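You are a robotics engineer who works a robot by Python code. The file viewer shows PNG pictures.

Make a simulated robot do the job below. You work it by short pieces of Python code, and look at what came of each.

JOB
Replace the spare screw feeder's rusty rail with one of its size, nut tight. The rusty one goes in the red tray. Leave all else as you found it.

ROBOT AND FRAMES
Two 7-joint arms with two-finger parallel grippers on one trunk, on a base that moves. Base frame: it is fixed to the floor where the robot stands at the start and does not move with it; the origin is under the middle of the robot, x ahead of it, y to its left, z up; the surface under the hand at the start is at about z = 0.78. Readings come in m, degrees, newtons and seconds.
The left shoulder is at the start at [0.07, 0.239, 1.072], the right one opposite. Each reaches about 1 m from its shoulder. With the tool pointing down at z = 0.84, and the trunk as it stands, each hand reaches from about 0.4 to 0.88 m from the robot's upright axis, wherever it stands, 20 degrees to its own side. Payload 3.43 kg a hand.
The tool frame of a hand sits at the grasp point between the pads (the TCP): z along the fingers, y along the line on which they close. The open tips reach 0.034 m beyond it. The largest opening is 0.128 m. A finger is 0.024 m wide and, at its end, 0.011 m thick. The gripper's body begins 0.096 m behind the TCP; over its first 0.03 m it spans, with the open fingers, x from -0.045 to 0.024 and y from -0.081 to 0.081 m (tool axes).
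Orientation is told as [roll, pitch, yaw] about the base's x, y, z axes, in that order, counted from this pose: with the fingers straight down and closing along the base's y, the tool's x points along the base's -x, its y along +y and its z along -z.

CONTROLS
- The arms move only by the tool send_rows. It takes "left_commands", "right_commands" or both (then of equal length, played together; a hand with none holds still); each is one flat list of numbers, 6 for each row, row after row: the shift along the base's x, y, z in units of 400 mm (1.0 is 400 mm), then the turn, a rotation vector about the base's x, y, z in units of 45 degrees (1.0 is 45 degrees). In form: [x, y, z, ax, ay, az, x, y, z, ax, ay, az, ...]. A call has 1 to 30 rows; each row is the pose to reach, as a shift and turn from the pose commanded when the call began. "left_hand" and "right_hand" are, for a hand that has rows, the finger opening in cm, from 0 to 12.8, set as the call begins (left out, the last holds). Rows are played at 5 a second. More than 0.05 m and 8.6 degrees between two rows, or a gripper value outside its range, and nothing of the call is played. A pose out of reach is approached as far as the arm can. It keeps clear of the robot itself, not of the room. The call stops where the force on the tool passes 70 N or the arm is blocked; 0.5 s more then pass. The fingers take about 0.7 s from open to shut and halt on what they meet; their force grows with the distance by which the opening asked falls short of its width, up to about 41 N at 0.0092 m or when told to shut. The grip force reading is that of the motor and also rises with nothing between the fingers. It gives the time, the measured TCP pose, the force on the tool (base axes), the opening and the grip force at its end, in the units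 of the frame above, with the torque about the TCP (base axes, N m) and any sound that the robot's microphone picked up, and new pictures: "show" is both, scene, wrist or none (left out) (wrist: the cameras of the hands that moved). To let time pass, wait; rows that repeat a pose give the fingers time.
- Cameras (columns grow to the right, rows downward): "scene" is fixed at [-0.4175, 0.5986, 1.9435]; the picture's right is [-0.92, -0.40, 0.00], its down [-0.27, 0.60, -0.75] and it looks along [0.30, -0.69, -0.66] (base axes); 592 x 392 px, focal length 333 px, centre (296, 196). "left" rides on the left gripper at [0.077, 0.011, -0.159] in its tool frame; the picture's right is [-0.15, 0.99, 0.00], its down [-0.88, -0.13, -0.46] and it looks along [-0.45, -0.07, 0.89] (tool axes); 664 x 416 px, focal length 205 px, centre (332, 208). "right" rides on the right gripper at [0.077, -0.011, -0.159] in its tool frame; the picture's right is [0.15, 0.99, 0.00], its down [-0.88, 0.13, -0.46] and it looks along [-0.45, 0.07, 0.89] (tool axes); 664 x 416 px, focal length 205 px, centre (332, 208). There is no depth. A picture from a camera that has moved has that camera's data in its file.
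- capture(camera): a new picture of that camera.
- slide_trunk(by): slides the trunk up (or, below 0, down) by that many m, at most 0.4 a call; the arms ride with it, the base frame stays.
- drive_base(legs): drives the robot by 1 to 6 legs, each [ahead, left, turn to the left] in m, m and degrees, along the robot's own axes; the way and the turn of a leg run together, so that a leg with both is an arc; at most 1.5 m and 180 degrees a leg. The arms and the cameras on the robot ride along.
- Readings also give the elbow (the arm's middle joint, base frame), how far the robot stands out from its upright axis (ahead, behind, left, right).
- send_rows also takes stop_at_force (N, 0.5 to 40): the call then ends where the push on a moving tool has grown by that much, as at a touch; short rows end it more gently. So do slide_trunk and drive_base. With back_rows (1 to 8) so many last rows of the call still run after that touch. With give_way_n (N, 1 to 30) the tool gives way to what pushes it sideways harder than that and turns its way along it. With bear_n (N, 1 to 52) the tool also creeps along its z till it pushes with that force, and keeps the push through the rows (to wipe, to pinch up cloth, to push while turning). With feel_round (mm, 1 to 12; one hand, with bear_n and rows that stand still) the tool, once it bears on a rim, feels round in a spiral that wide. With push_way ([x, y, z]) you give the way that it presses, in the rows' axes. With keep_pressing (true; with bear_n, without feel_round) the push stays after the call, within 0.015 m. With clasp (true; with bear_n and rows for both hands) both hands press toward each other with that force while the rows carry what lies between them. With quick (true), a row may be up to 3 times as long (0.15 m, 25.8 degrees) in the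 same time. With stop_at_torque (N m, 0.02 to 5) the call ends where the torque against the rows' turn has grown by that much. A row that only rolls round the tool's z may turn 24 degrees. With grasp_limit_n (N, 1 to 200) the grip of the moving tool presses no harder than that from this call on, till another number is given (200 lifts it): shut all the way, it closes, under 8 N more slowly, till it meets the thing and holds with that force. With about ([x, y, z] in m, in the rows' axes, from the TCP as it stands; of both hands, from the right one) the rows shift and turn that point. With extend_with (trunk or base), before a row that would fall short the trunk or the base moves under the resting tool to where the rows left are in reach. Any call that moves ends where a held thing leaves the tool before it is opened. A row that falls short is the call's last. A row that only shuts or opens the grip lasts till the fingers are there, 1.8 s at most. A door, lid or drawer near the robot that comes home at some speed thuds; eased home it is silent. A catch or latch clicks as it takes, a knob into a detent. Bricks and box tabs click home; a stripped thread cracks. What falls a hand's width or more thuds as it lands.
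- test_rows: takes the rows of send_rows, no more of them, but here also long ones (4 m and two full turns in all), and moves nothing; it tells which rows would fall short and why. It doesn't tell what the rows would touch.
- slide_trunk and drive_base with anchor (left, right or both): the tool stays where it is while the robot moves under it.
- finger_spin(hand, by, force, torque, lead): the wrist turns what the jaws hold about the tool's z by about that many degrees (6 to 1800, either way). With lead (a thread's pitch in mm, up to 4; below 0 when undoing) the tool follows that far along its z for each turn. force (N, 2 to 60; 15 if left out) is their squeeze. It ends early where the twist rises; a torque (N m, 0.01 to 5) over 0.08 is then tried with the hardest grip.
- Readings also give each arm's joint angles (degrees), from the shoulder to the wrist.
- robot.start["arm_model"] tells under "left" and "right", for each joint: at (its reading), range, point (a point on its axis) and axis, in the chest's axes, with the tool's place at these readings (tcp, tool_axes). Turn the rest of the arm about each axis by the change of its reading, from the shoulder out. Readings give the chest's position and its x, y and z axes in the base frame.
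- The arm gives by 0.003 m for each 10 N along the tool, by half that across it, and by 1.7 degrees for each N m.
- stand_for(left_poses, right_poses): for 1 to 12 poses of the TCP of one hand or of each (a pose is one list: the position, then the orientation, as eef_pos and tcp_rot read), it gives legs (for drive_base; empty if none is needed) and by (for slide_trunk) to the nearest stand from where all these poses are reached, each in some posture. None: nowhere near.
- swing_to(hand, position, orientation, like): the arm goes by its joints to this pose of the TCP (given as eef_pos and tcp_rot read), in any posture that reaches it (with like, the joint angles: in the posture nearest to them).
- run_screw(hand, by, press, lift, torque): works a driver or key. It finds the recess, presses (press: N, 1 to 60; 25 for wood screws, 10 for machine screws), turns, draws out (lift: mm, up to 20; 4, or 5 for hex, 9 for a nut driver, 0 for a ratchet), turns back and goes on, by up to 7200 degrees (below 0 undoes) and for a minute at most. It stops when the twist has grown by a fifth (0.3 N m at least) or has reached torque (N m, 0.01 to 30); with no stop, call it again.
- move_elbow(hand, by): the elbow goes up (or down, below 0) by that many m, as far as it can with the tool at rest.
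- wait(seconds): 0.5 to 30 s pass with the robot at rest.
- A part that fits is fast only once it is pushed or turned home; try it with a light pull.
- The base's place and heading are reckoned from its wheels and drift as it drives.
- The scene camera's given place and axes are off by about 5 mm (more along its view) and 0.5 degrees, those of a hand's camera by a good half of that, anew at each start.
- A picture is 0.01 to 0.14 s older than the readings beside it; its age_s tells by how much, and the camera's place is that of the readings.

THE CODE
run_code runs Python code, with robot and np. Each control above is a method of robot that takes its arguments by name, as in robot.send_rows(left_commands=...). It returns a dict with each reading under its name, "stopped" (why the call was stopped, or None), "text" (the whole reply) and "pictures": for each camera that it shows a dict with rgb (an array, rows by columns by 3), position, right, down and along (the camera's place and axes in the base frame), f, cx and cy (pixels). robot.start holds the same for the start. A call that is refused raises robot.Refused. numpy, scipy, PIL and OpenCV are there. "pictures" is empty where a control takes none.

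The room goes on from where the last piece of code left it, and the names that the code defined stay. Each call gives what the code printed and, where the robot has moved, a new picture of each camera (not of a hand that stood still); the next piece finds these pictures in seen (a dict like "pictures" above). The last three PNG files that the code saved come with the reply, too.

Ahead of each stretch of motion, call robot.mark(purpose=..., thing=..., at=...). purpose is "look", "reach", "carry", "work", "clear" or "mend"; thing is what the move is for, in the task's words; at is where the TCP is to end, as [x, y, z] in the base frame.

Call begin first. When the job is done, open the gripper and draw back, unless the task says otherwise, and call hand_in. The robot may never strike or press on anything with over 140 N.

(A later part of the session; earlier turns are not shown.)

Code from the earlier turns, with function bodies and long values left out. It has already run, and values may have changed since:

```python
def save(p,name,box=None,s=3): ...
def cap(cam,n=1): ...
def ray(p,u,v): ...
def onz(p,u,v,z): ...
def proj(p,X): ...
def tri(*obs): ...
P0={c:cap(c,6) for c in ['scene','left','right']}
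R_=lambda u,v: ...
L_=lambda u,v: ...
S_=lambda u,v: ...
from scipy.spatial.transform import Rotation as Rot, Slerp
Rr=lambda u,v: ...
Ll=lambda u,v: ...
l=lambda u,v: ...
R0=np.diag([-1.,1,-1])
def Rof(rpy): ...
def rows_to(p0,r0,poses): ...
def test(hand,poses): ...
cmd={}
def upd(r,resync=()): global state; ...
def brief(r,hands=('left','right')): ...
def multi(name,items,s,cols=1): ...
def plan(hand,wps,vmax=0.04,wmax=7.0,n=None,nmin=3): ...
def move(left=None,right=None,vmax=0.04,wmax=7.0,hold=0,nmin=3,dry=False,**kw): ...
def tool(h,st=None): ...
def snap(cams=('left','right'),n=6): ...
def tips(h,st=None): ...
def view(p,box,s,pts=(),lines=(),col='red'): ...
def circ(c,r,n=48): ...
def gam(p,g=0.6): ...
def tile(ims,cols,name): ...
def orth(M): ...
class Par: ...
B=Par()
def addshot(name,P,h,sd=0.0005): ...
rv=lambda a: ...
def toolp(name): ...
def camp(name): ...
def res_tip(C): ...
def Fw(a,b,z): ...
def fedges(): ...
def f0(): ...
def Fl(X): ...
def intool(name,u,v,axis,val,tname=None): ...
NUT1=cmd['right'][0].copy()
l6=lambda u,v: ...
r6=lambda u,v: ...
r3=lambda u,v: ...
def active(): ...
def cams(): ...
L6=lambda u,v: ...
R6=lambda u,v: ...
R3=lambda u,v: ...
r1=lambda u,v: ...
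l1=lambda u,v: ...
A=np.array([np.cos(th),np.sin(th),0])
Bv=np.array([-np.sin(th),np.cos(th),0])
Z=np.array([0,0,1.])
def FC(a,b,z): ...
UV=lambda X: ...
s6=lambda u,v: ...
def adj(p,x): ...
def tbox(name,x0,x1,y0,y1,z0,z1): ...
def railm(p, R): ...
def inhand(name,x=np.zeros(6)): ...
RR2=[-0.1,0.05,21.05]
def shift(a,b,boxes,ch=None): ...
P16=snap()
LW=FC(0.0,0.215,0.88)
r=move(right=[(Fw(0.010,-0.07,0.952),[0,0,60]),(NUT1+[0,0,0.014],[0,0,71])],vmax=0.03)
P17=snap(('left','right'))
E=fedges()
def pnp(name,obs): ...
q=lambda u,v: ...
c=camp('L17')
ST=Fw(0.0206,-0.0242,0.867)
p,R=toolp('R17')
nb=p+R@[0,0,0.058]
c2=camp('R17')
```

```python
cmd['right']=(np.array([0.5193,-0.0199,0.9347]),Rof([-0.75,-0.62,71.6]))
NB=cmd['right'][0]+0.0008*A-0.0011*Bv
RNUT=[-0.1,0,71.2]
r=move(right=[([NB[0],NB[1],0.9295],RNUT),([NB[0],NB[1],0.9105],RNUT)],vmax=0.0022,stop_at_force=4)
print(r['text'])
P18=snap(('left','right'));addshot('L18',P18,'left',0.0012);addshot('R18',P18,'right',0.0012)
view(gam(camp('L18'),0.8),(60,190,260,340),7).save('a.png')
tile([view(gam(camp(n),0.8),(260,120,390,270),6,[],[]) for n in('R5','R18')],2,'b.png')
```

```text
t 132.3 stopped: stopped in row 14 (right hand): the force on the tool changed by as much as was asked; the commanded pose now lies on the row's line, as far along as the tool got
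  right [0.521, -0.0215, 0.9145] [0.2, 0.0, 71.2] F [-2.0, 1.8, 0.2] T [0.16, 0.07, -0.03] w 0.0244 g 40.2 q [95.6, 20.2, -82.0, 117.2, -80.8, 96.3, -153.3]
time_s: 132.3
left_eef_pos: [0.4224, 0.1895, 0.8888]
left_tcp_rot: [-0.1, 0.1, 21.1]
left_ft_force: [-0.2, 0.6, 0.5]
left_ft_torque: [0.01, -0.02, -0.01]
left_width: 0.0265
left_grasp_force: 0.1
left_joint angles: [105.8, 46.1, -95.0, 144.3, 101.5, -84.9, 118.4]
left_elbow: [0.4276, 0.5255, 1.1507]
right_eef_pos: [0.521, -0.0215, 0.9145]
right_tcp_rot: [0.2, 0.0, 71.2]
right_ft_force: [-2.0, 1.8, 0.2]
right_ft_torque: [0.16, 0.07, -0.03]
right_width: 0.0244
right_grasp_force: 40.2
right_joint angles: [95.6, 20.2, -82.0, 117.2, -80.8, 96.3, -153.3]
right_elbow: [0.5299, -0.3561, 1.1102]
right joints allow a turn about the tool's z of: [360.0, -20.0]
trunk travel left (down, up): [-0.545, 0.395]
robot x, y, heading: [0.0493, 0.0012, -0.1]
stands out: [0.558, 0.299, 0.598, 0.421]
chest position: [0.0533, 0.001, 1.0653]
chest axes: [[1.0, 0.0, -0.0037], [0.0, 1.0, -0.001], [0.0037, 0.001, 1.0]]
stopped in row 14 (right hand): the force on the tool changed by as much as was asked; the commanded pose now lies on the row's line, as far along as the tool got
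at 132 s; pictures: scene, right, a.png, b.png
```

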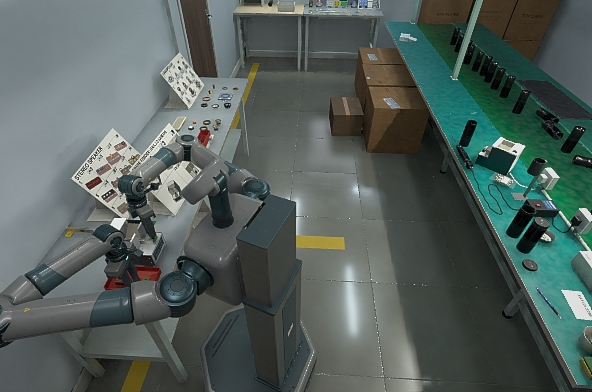

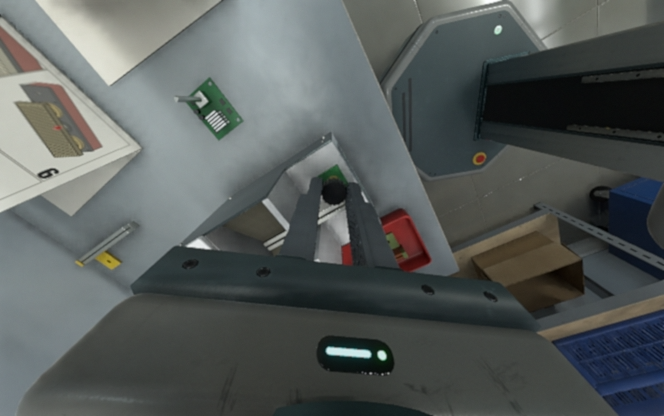

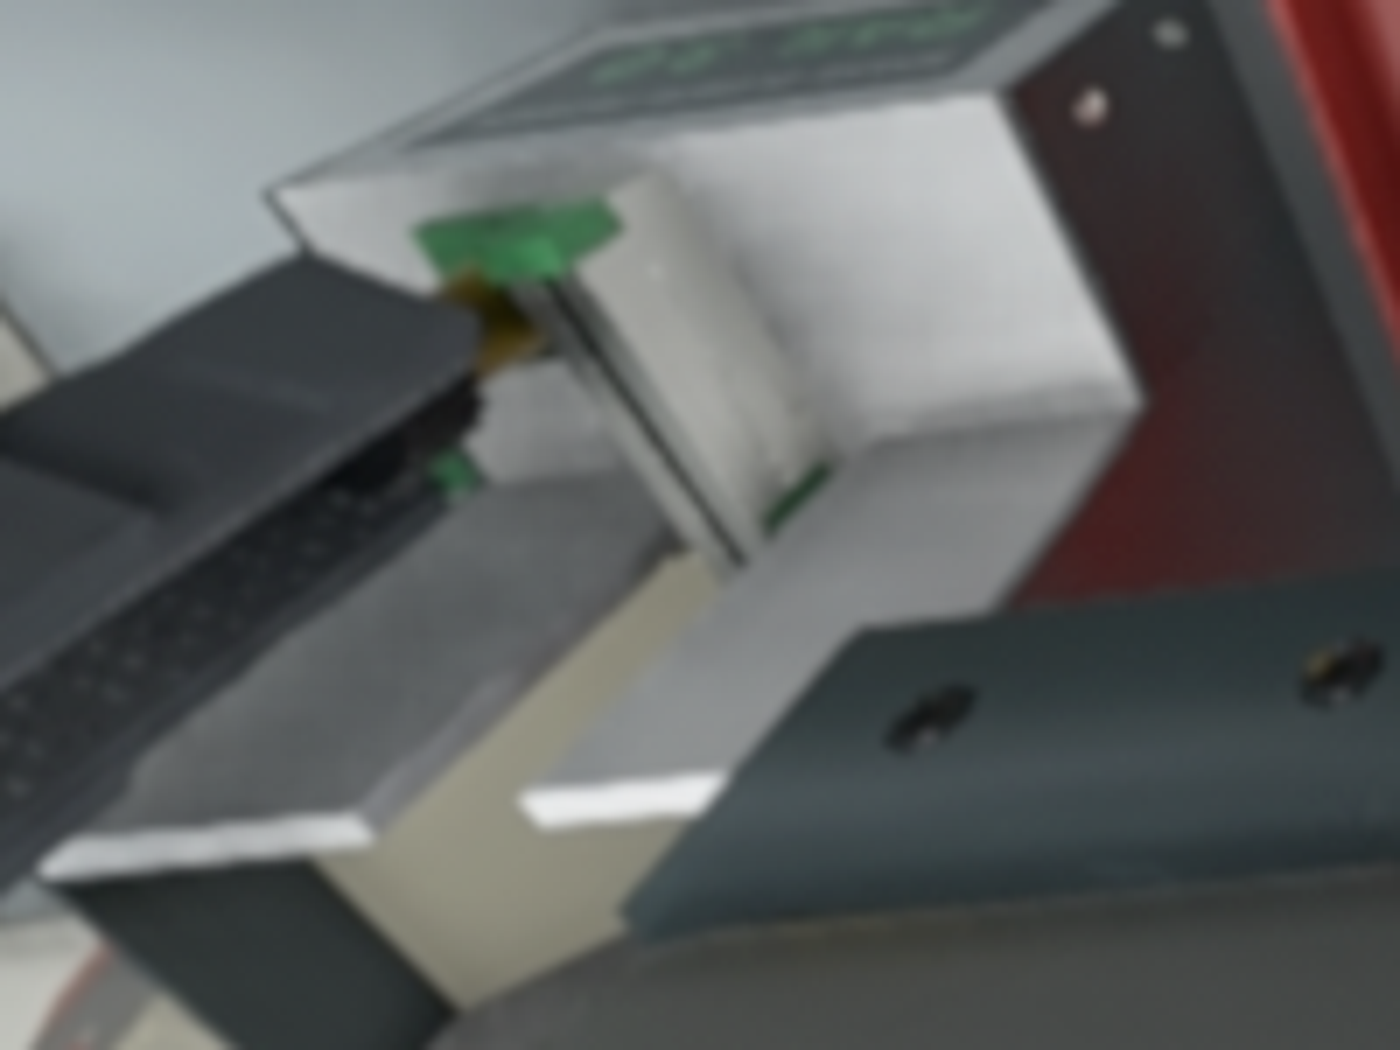

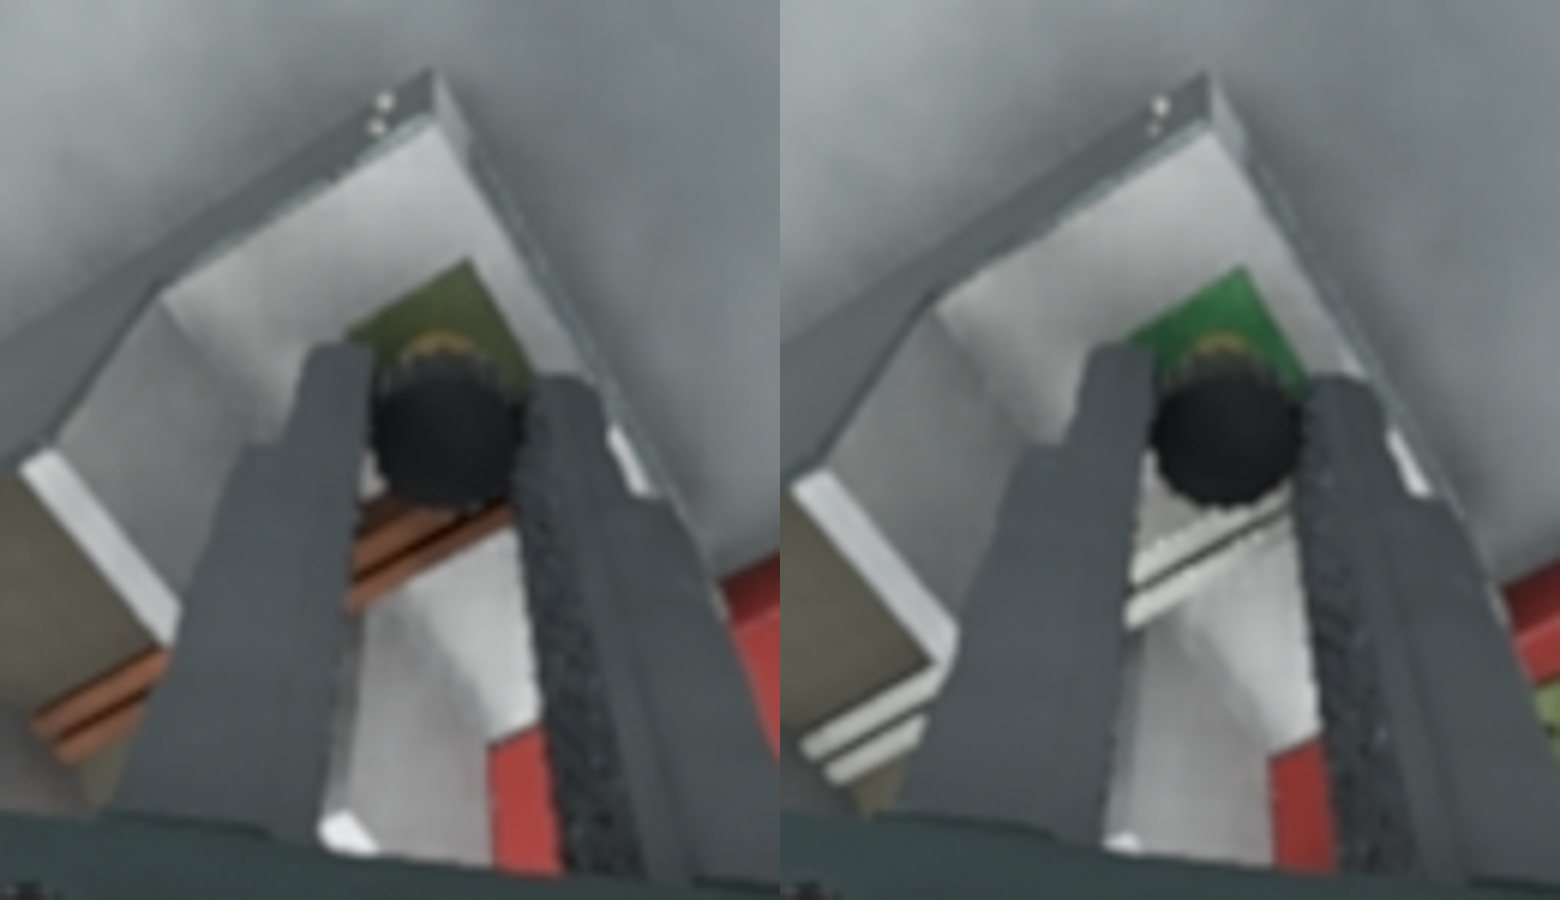

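```python
robot.mark(purpose='work',thing="screw feeder's nut",at=[0.5206,-0.021,0.9098])
r=move(right=[(cmd['right'][0]+[-0.0004,0.0006,-0.0006],[0.0,0,71.2])],nmin=2)
r=upd(robot.finger_spin(hand='right',by=1800,force=15,torque=0.5,lead=1.0))
print(r['text'])
P19=snap(('left','right'));addshot('L19',P19,'left',0.0012);addshot('R19',P19,'right',0.0012)
KK=Fw(0.0208,-0.0242,0.8835)
view(gam(camp('L19'),0.7),(60,190,260,340),7,[],[circ(KK,0.012)]).save('a.png')
tile([view(gam(camp(n),0.8),(280,120,460,250),6,[],[]) for n in('R3','R19')],1,'b.png')
```

```text
t 133.2 stopped: None
  right [0.5209, -0.0214, 0.9145] [0.1, 0.0, 71.2] F [-1.4, 0.7, -0.3] T [0.09, 0.1, 0.01] w 0.0244 g 40.2 q [95.6, 20.1, -82.0, 117.1, -80.8, 96.4, -153.2]
time_s: 207.7
left_eef_pos: [0.4226, 0.1894, 0.8889]
left_tcp_rot: [-0.1, 0.1, 21.1]
left_ft_force: [0.3, 0.0, 0.3]
left_mean force: [0.23, 0.19, 0.11]
left_ft_torque: [0.01, 0.04, -0.01]
left_width: 0.0265
left_grasp_force: 0.0
left_joint angles: [105.9, 46.1, -95.0, 144.3, 101.5, -84.9, 118.4]
left_elbow: [0.4276, 0.5255, 1.1507]
right_eef_pos: [0.522, -0.02, 0.9123]
right_tcp_rot: [-0.5, -0.3, -39.4]
right_ft_force: [0.5, -0.4, 0.7]
right_mean force: [-0.64, 0.02, -0.17]
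right_ft_torque: [-0.04, 0.01, -0.01]
right_width: 0.0393
right_grasp_force: 0.1
right_joint angles: [87.9, 18.2, -73.4, 117.0, -84.5, 105.7, -41.4]
right_elbow: [0.5341, -0.3443, 1.0606]
trunk travel left (down, up): [-0.545, 0.395]
robot x, y, heading: [0.0494, 0.0012, -0.1]
stands out: [0.558, 0.299, 0.598, 0.413]
chest position: [0.0536, 0.0008, 1.0652]
chest axes: [[1.0, 0.0, -0.004], [0.0, 1.0, -0.0009], [0.004, 0.0009, 1.0]]
fingers rolled: 1474.0
strokes: 12
stopped: it turns too hard, or the strokes slip, at about 0.48 N m
at 208 s; pictures: scene, right, a.png, b.png
```

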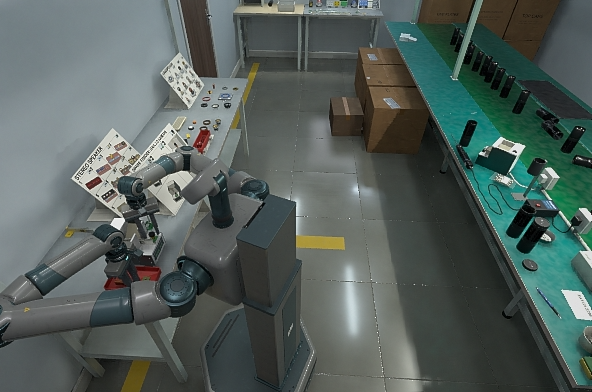

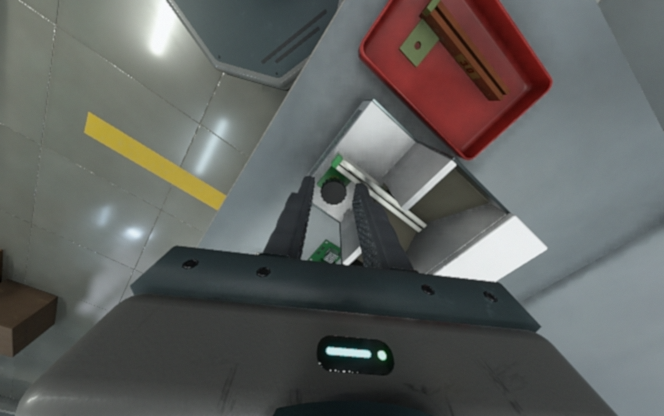

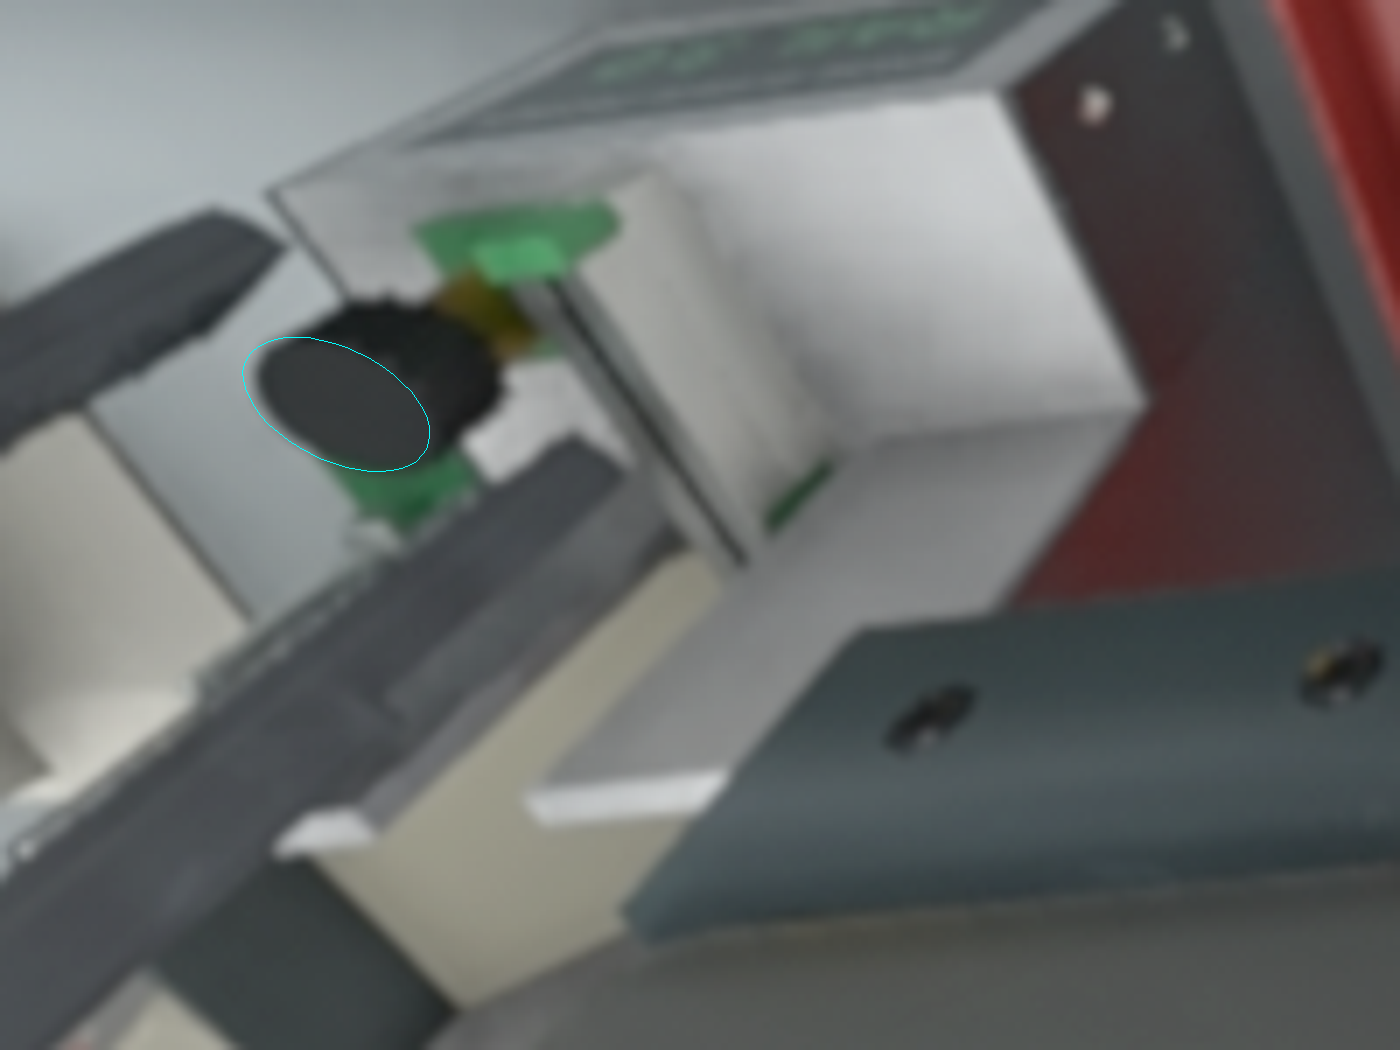

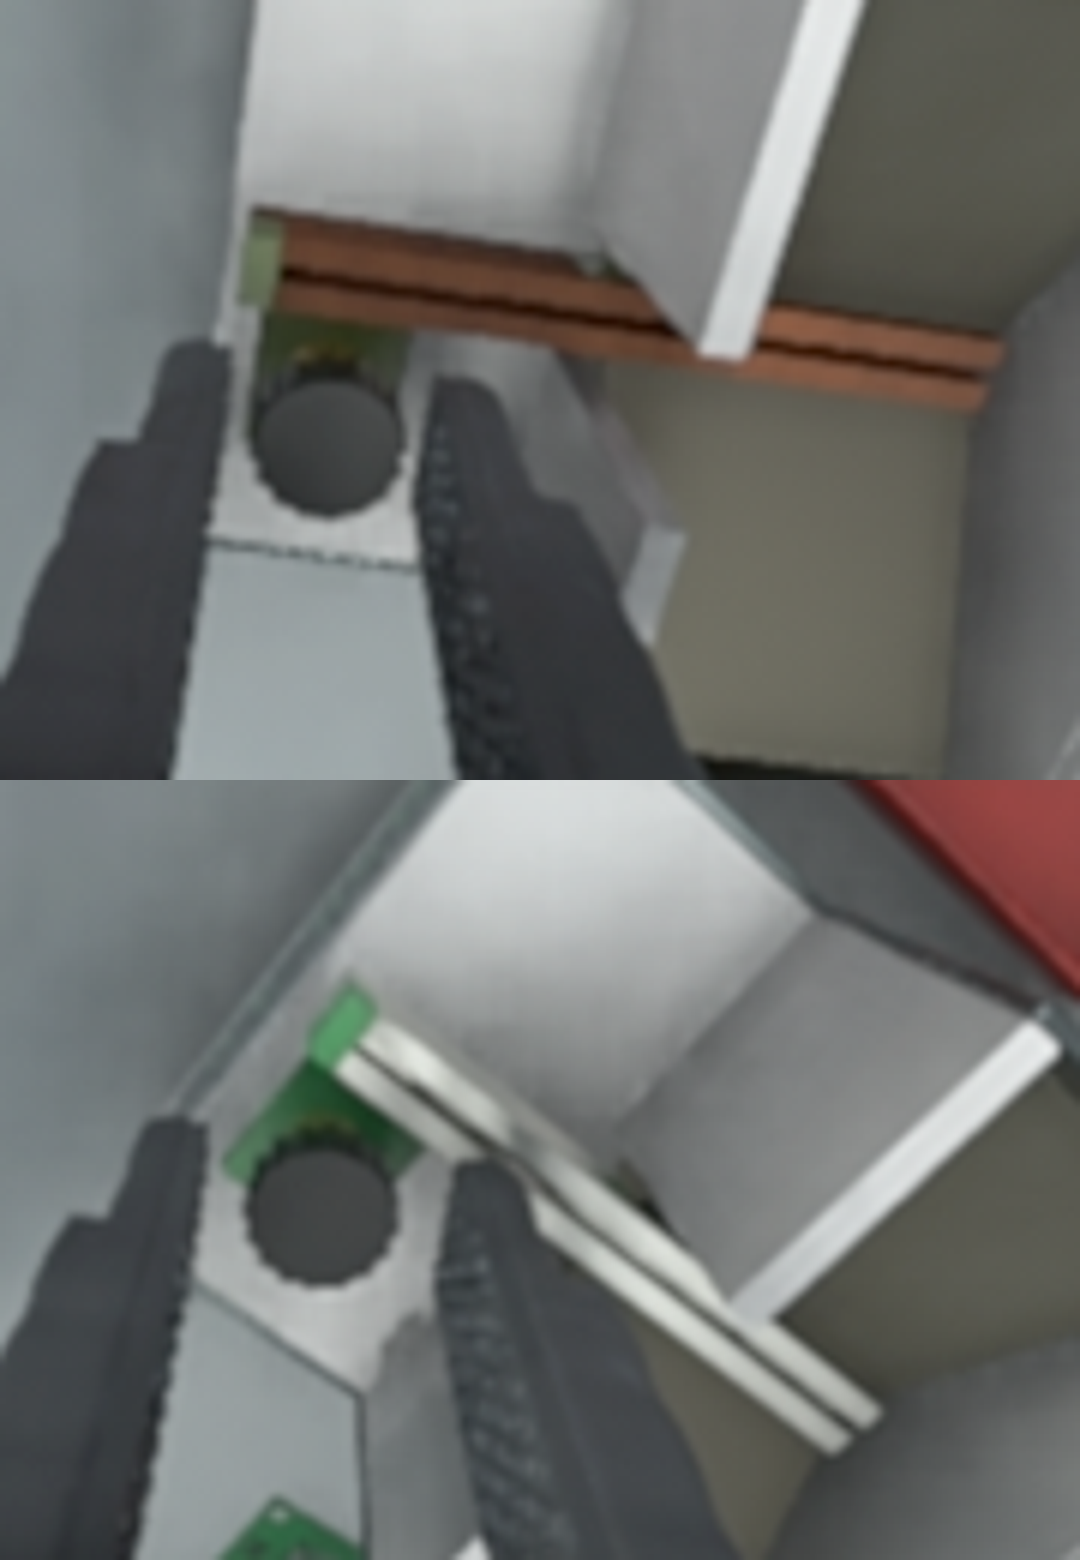

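```python
q=lambda u,v:(280+u/6,120+(v-780)/6)
pnp('R19',[(E['wd+'][1],q(812,915)),(E['wf+'][1],q(1033,1016)),(E['wb+'][1],q(1062,1048)),(E['wb+'][0],q(762,1327)),(E['wf+'][0],q(727,1298)),(E['wd-'][1],q(358,1390))])
q2=lambda u,v:(60+u/7,190+v/7)
pnp('L19',[(E['deckfront'][0],q2(273,192)),(E['deckfront'][1],q2(995,90)),(E['wd+'][1],q2(1146,403)),(E['wb-'][0],q2(381,843)),(E['wf+'][0],q2(522,792)),(E['wb+'][0],q2(545,829))])
X,e=tri((camp('R19'),)+q(322,1216),(camp('L19'),)+q2(342,403));print('knob now',Fl(X),e)
X,e=tri((camp('R3'),280+329/6,120+448/6),(camp('R1'),475+42.7,20+35.3),(camp('L1'),90+22.8,30+45.5));print('knob at start',Fl(X),e)
print([Fl(onz(camp('R19'),*q(*uv),0.867)) for uv in [(358,1050),(640,1268),(855,1433)]])
view(gam(camp('R19'),0.8),(280,110,460,250),8,[],railm(Fw(0.042,0,0.847),Rof([0,0,20.9]).as_matrix())).save('a.png')
```

```text
R19 [ 1.3 -0.7 -0.6 -0.2  0.2 -0.7 -1.8  0.3  0.   2.1  3.   0.4] N [-0.0002 -0.0024  0.0036  0.045  -0.017   0.0388] tool [ 0.0201 -0.0235  0.9142] [ -0.4389  -0.3866 -39.2318] nut bottom [ 0.0199 -0.0241  0.8562]
L19 [-0.6 -1.3  0.2  0.7 -0.6  0.2  0.1 -0.1 -0.2  1.4  0.8 -1. ] N [ 0.0001 -0.0011  0.0001 -0.0213  0.0182 -0.039 ] tool [0.0036 0.2048 0.8889] [-0.0617 -0.0325 21.0964] nut bottom [0.0036 0.2048 0.8309]
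knob now [ 0.0198 -0.024   0.8838] [array([0., 0.]), array([-0., -0.])]
knob at start [ 0.0214 -0.0232  0.8829] [array([0.5, 0.4]), array([-0.1, -0.2]), array([ 0. , -0.4])]
[array([ 0.0103, -0.0024,  0.867 ]), array([ 0.0755, -0.0018,  0.867 ]), array([ 0.1332, -0.001 ,  0.867 ])]
at 208 s; pictures: a.png
```

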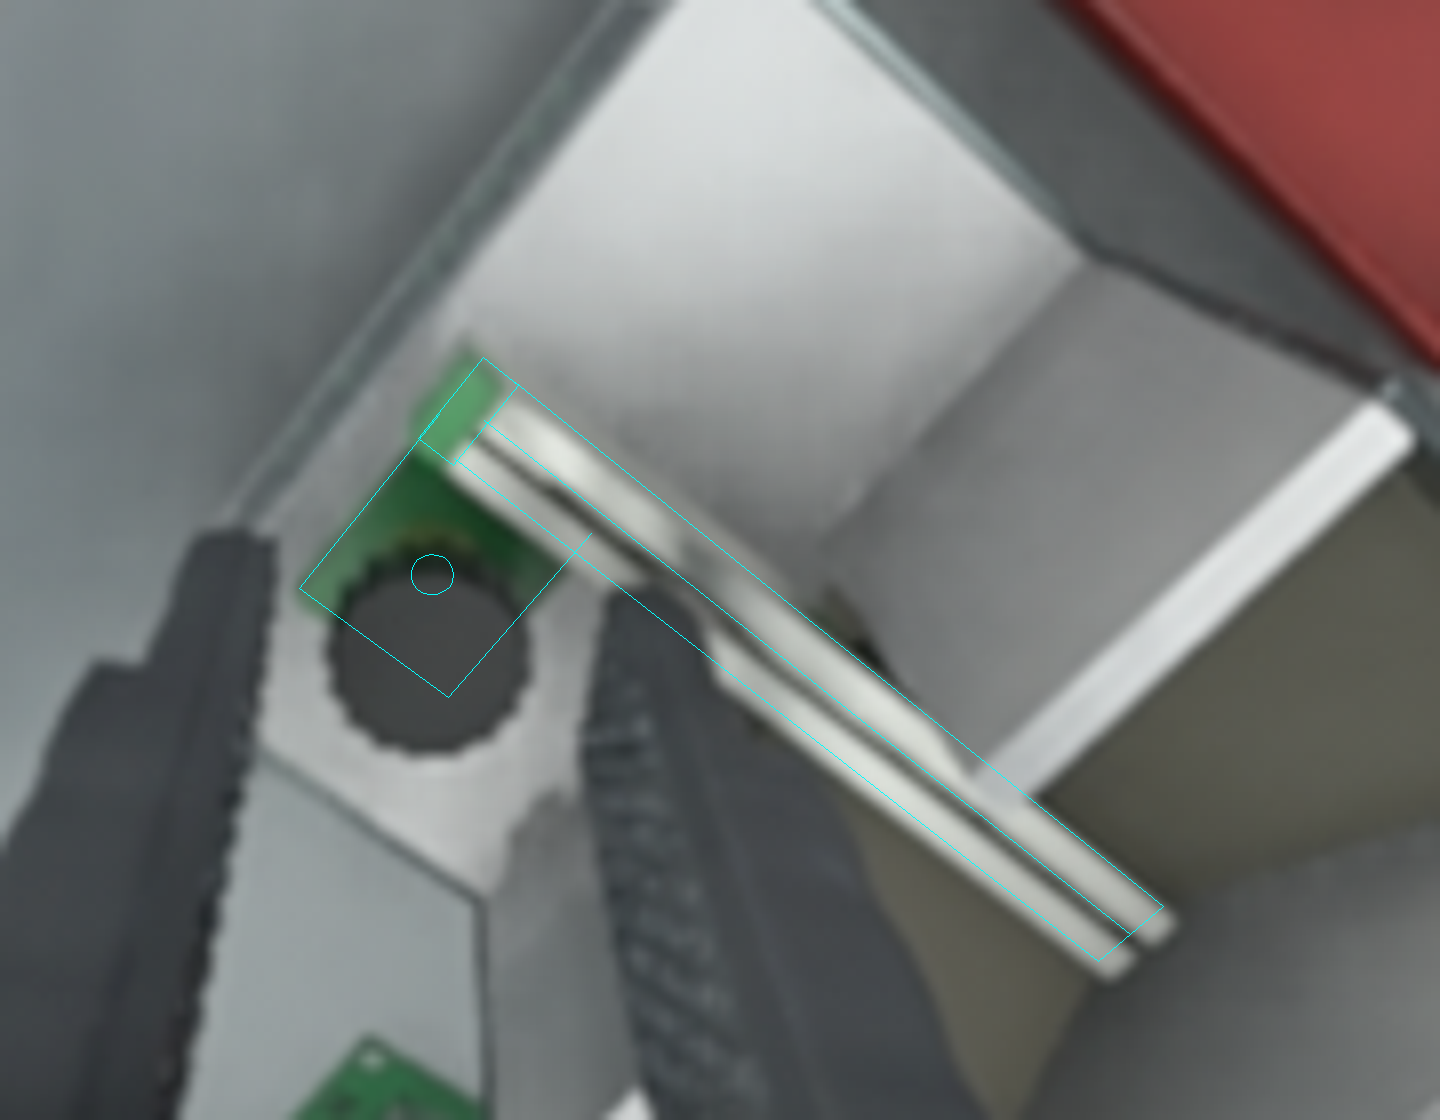

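```python
upd(r,('left','right'))
p0=cmd['right'][0]
RE=[0.56,-0.19,1.0]
robot.mark(purpose='clear',thing="screw feeder's nut",at=RE)
wr=[(p0+0.03*Z-0.003*A,[0,0,-39]),(p0+0.065*Z-0.012*A-0.012*Bv,[0,0,-34]),(RE,[0,0,0])]
wl=[([0.46,0.22,0.98],[0,0,15])]
move(right=wr,left=wl,vmax=0.03,dry=True)
r=move(right=wr,left=wl,vmax=0.03,left_hand=6.0)
P20=snap(('left','right','scene'));addshot('L20',P20,'left',0.0012);addshot('R20',P20,'right',0.0012)
ims=[]
for n in('R0','R20'):
    c=camp(n);u,v=proj(c,Fw(0.025,-0.015,0.865)).astype(int);ims.append(view(gam(c,0.75),(u-65,v-55,u+65,v+75),6))
tile(ims,2,'a.png')
tile([view(P['scene'],(0,100,260,330),3) for P in(P0,P20)],2,'b.png')
```

```text
11 every row is in reach
t 210.4 stopped: None
  left [0.4602, 0.2188, 0.9799] [0.0, 0.0, 15.2] F [-0.4, -0.1, -0.7] T [0.02, 0.01, 0.02] w 0.0599 g 0.1 q [113.7, 50.4, -89.1, 133.9, 114.1, -93.3, 99.6]
  right [0.5591, -0.1912, 0.9995] [0.3, 0.0, -0.1] F [1.2, -0.3, -0.1] T [0.01, -0.01, -0.01] w 0.0393 g 0.1 q [105.2, 42.1, -81.4, 115.5, -71.6, 101.4, -103.8]
at 210 s; pictures: scene, right, left, a.png, b.png
```

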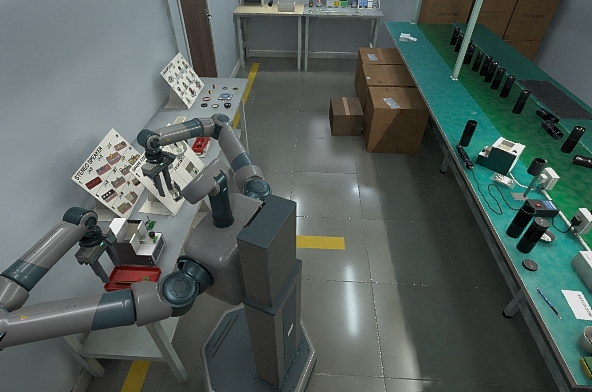

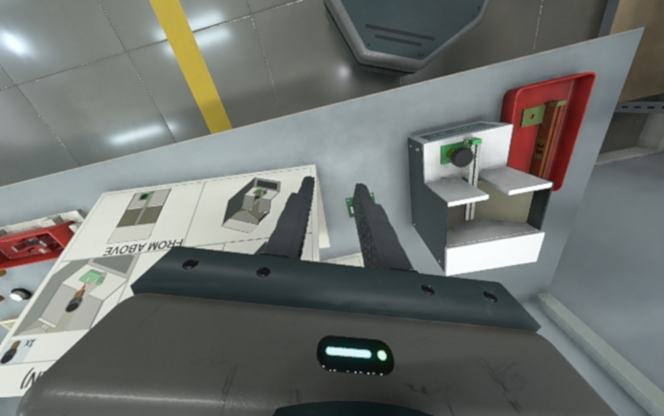

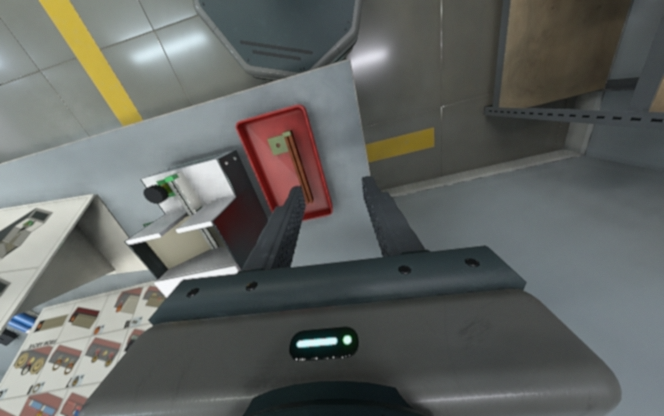

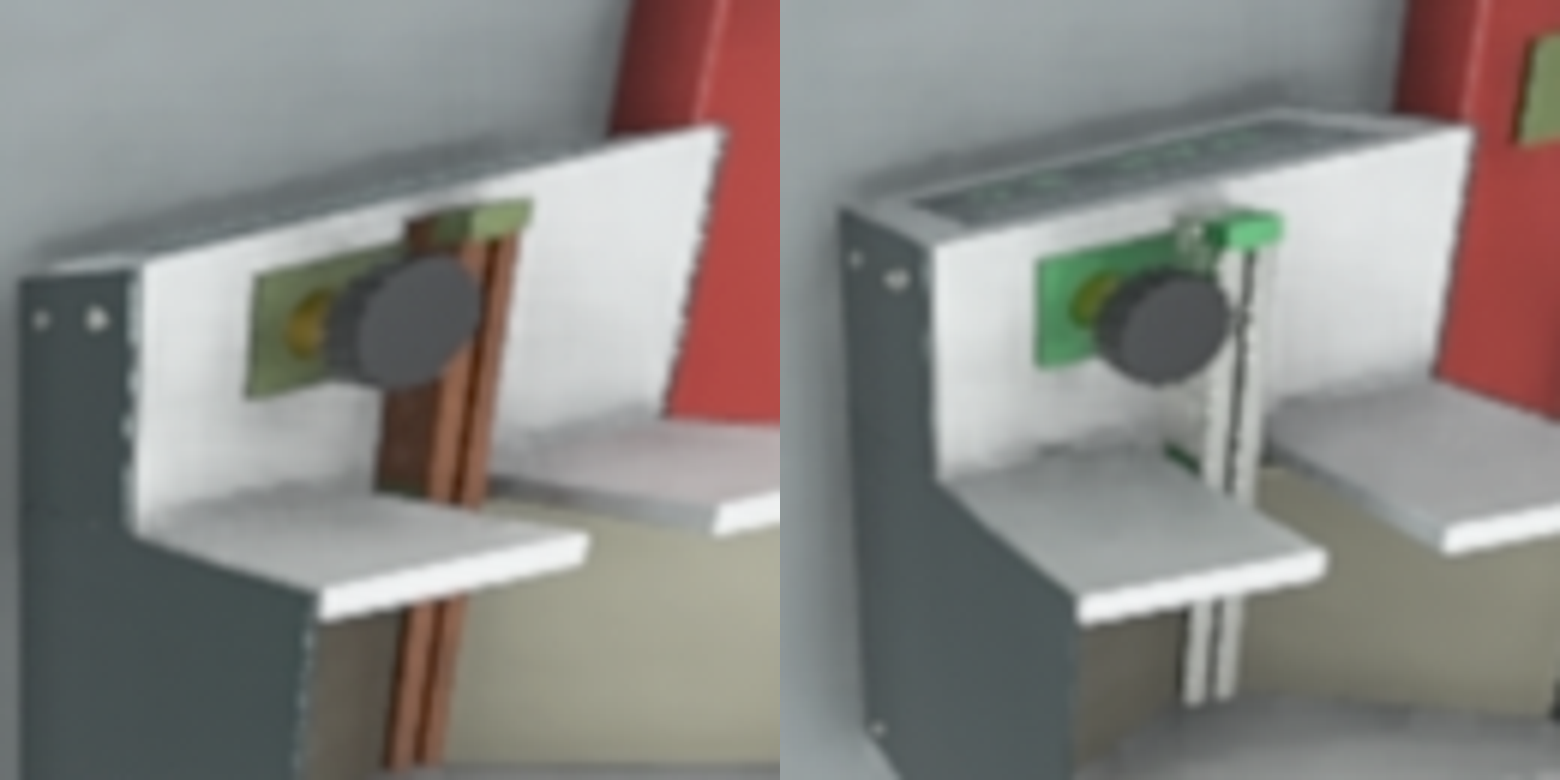

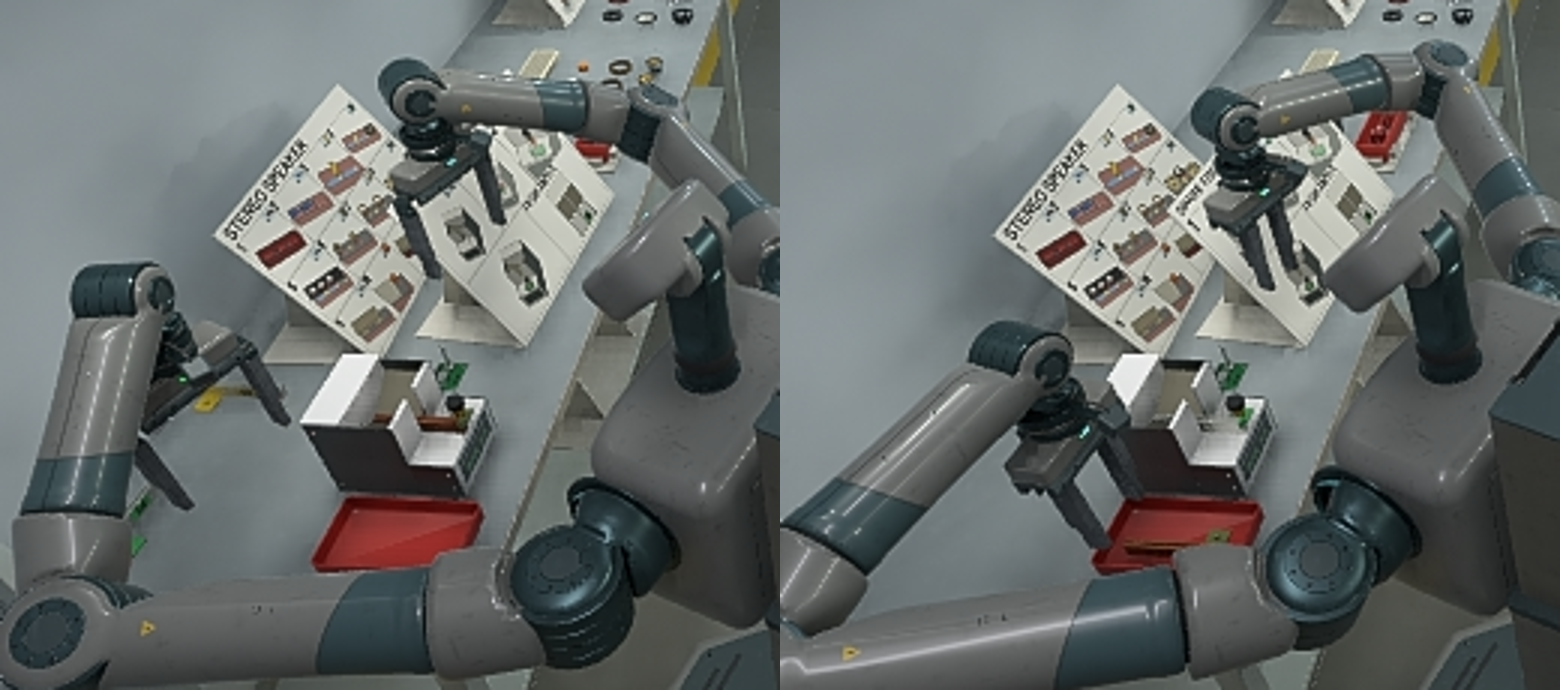

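Request:
hand_in()

```text
Handed in.
```

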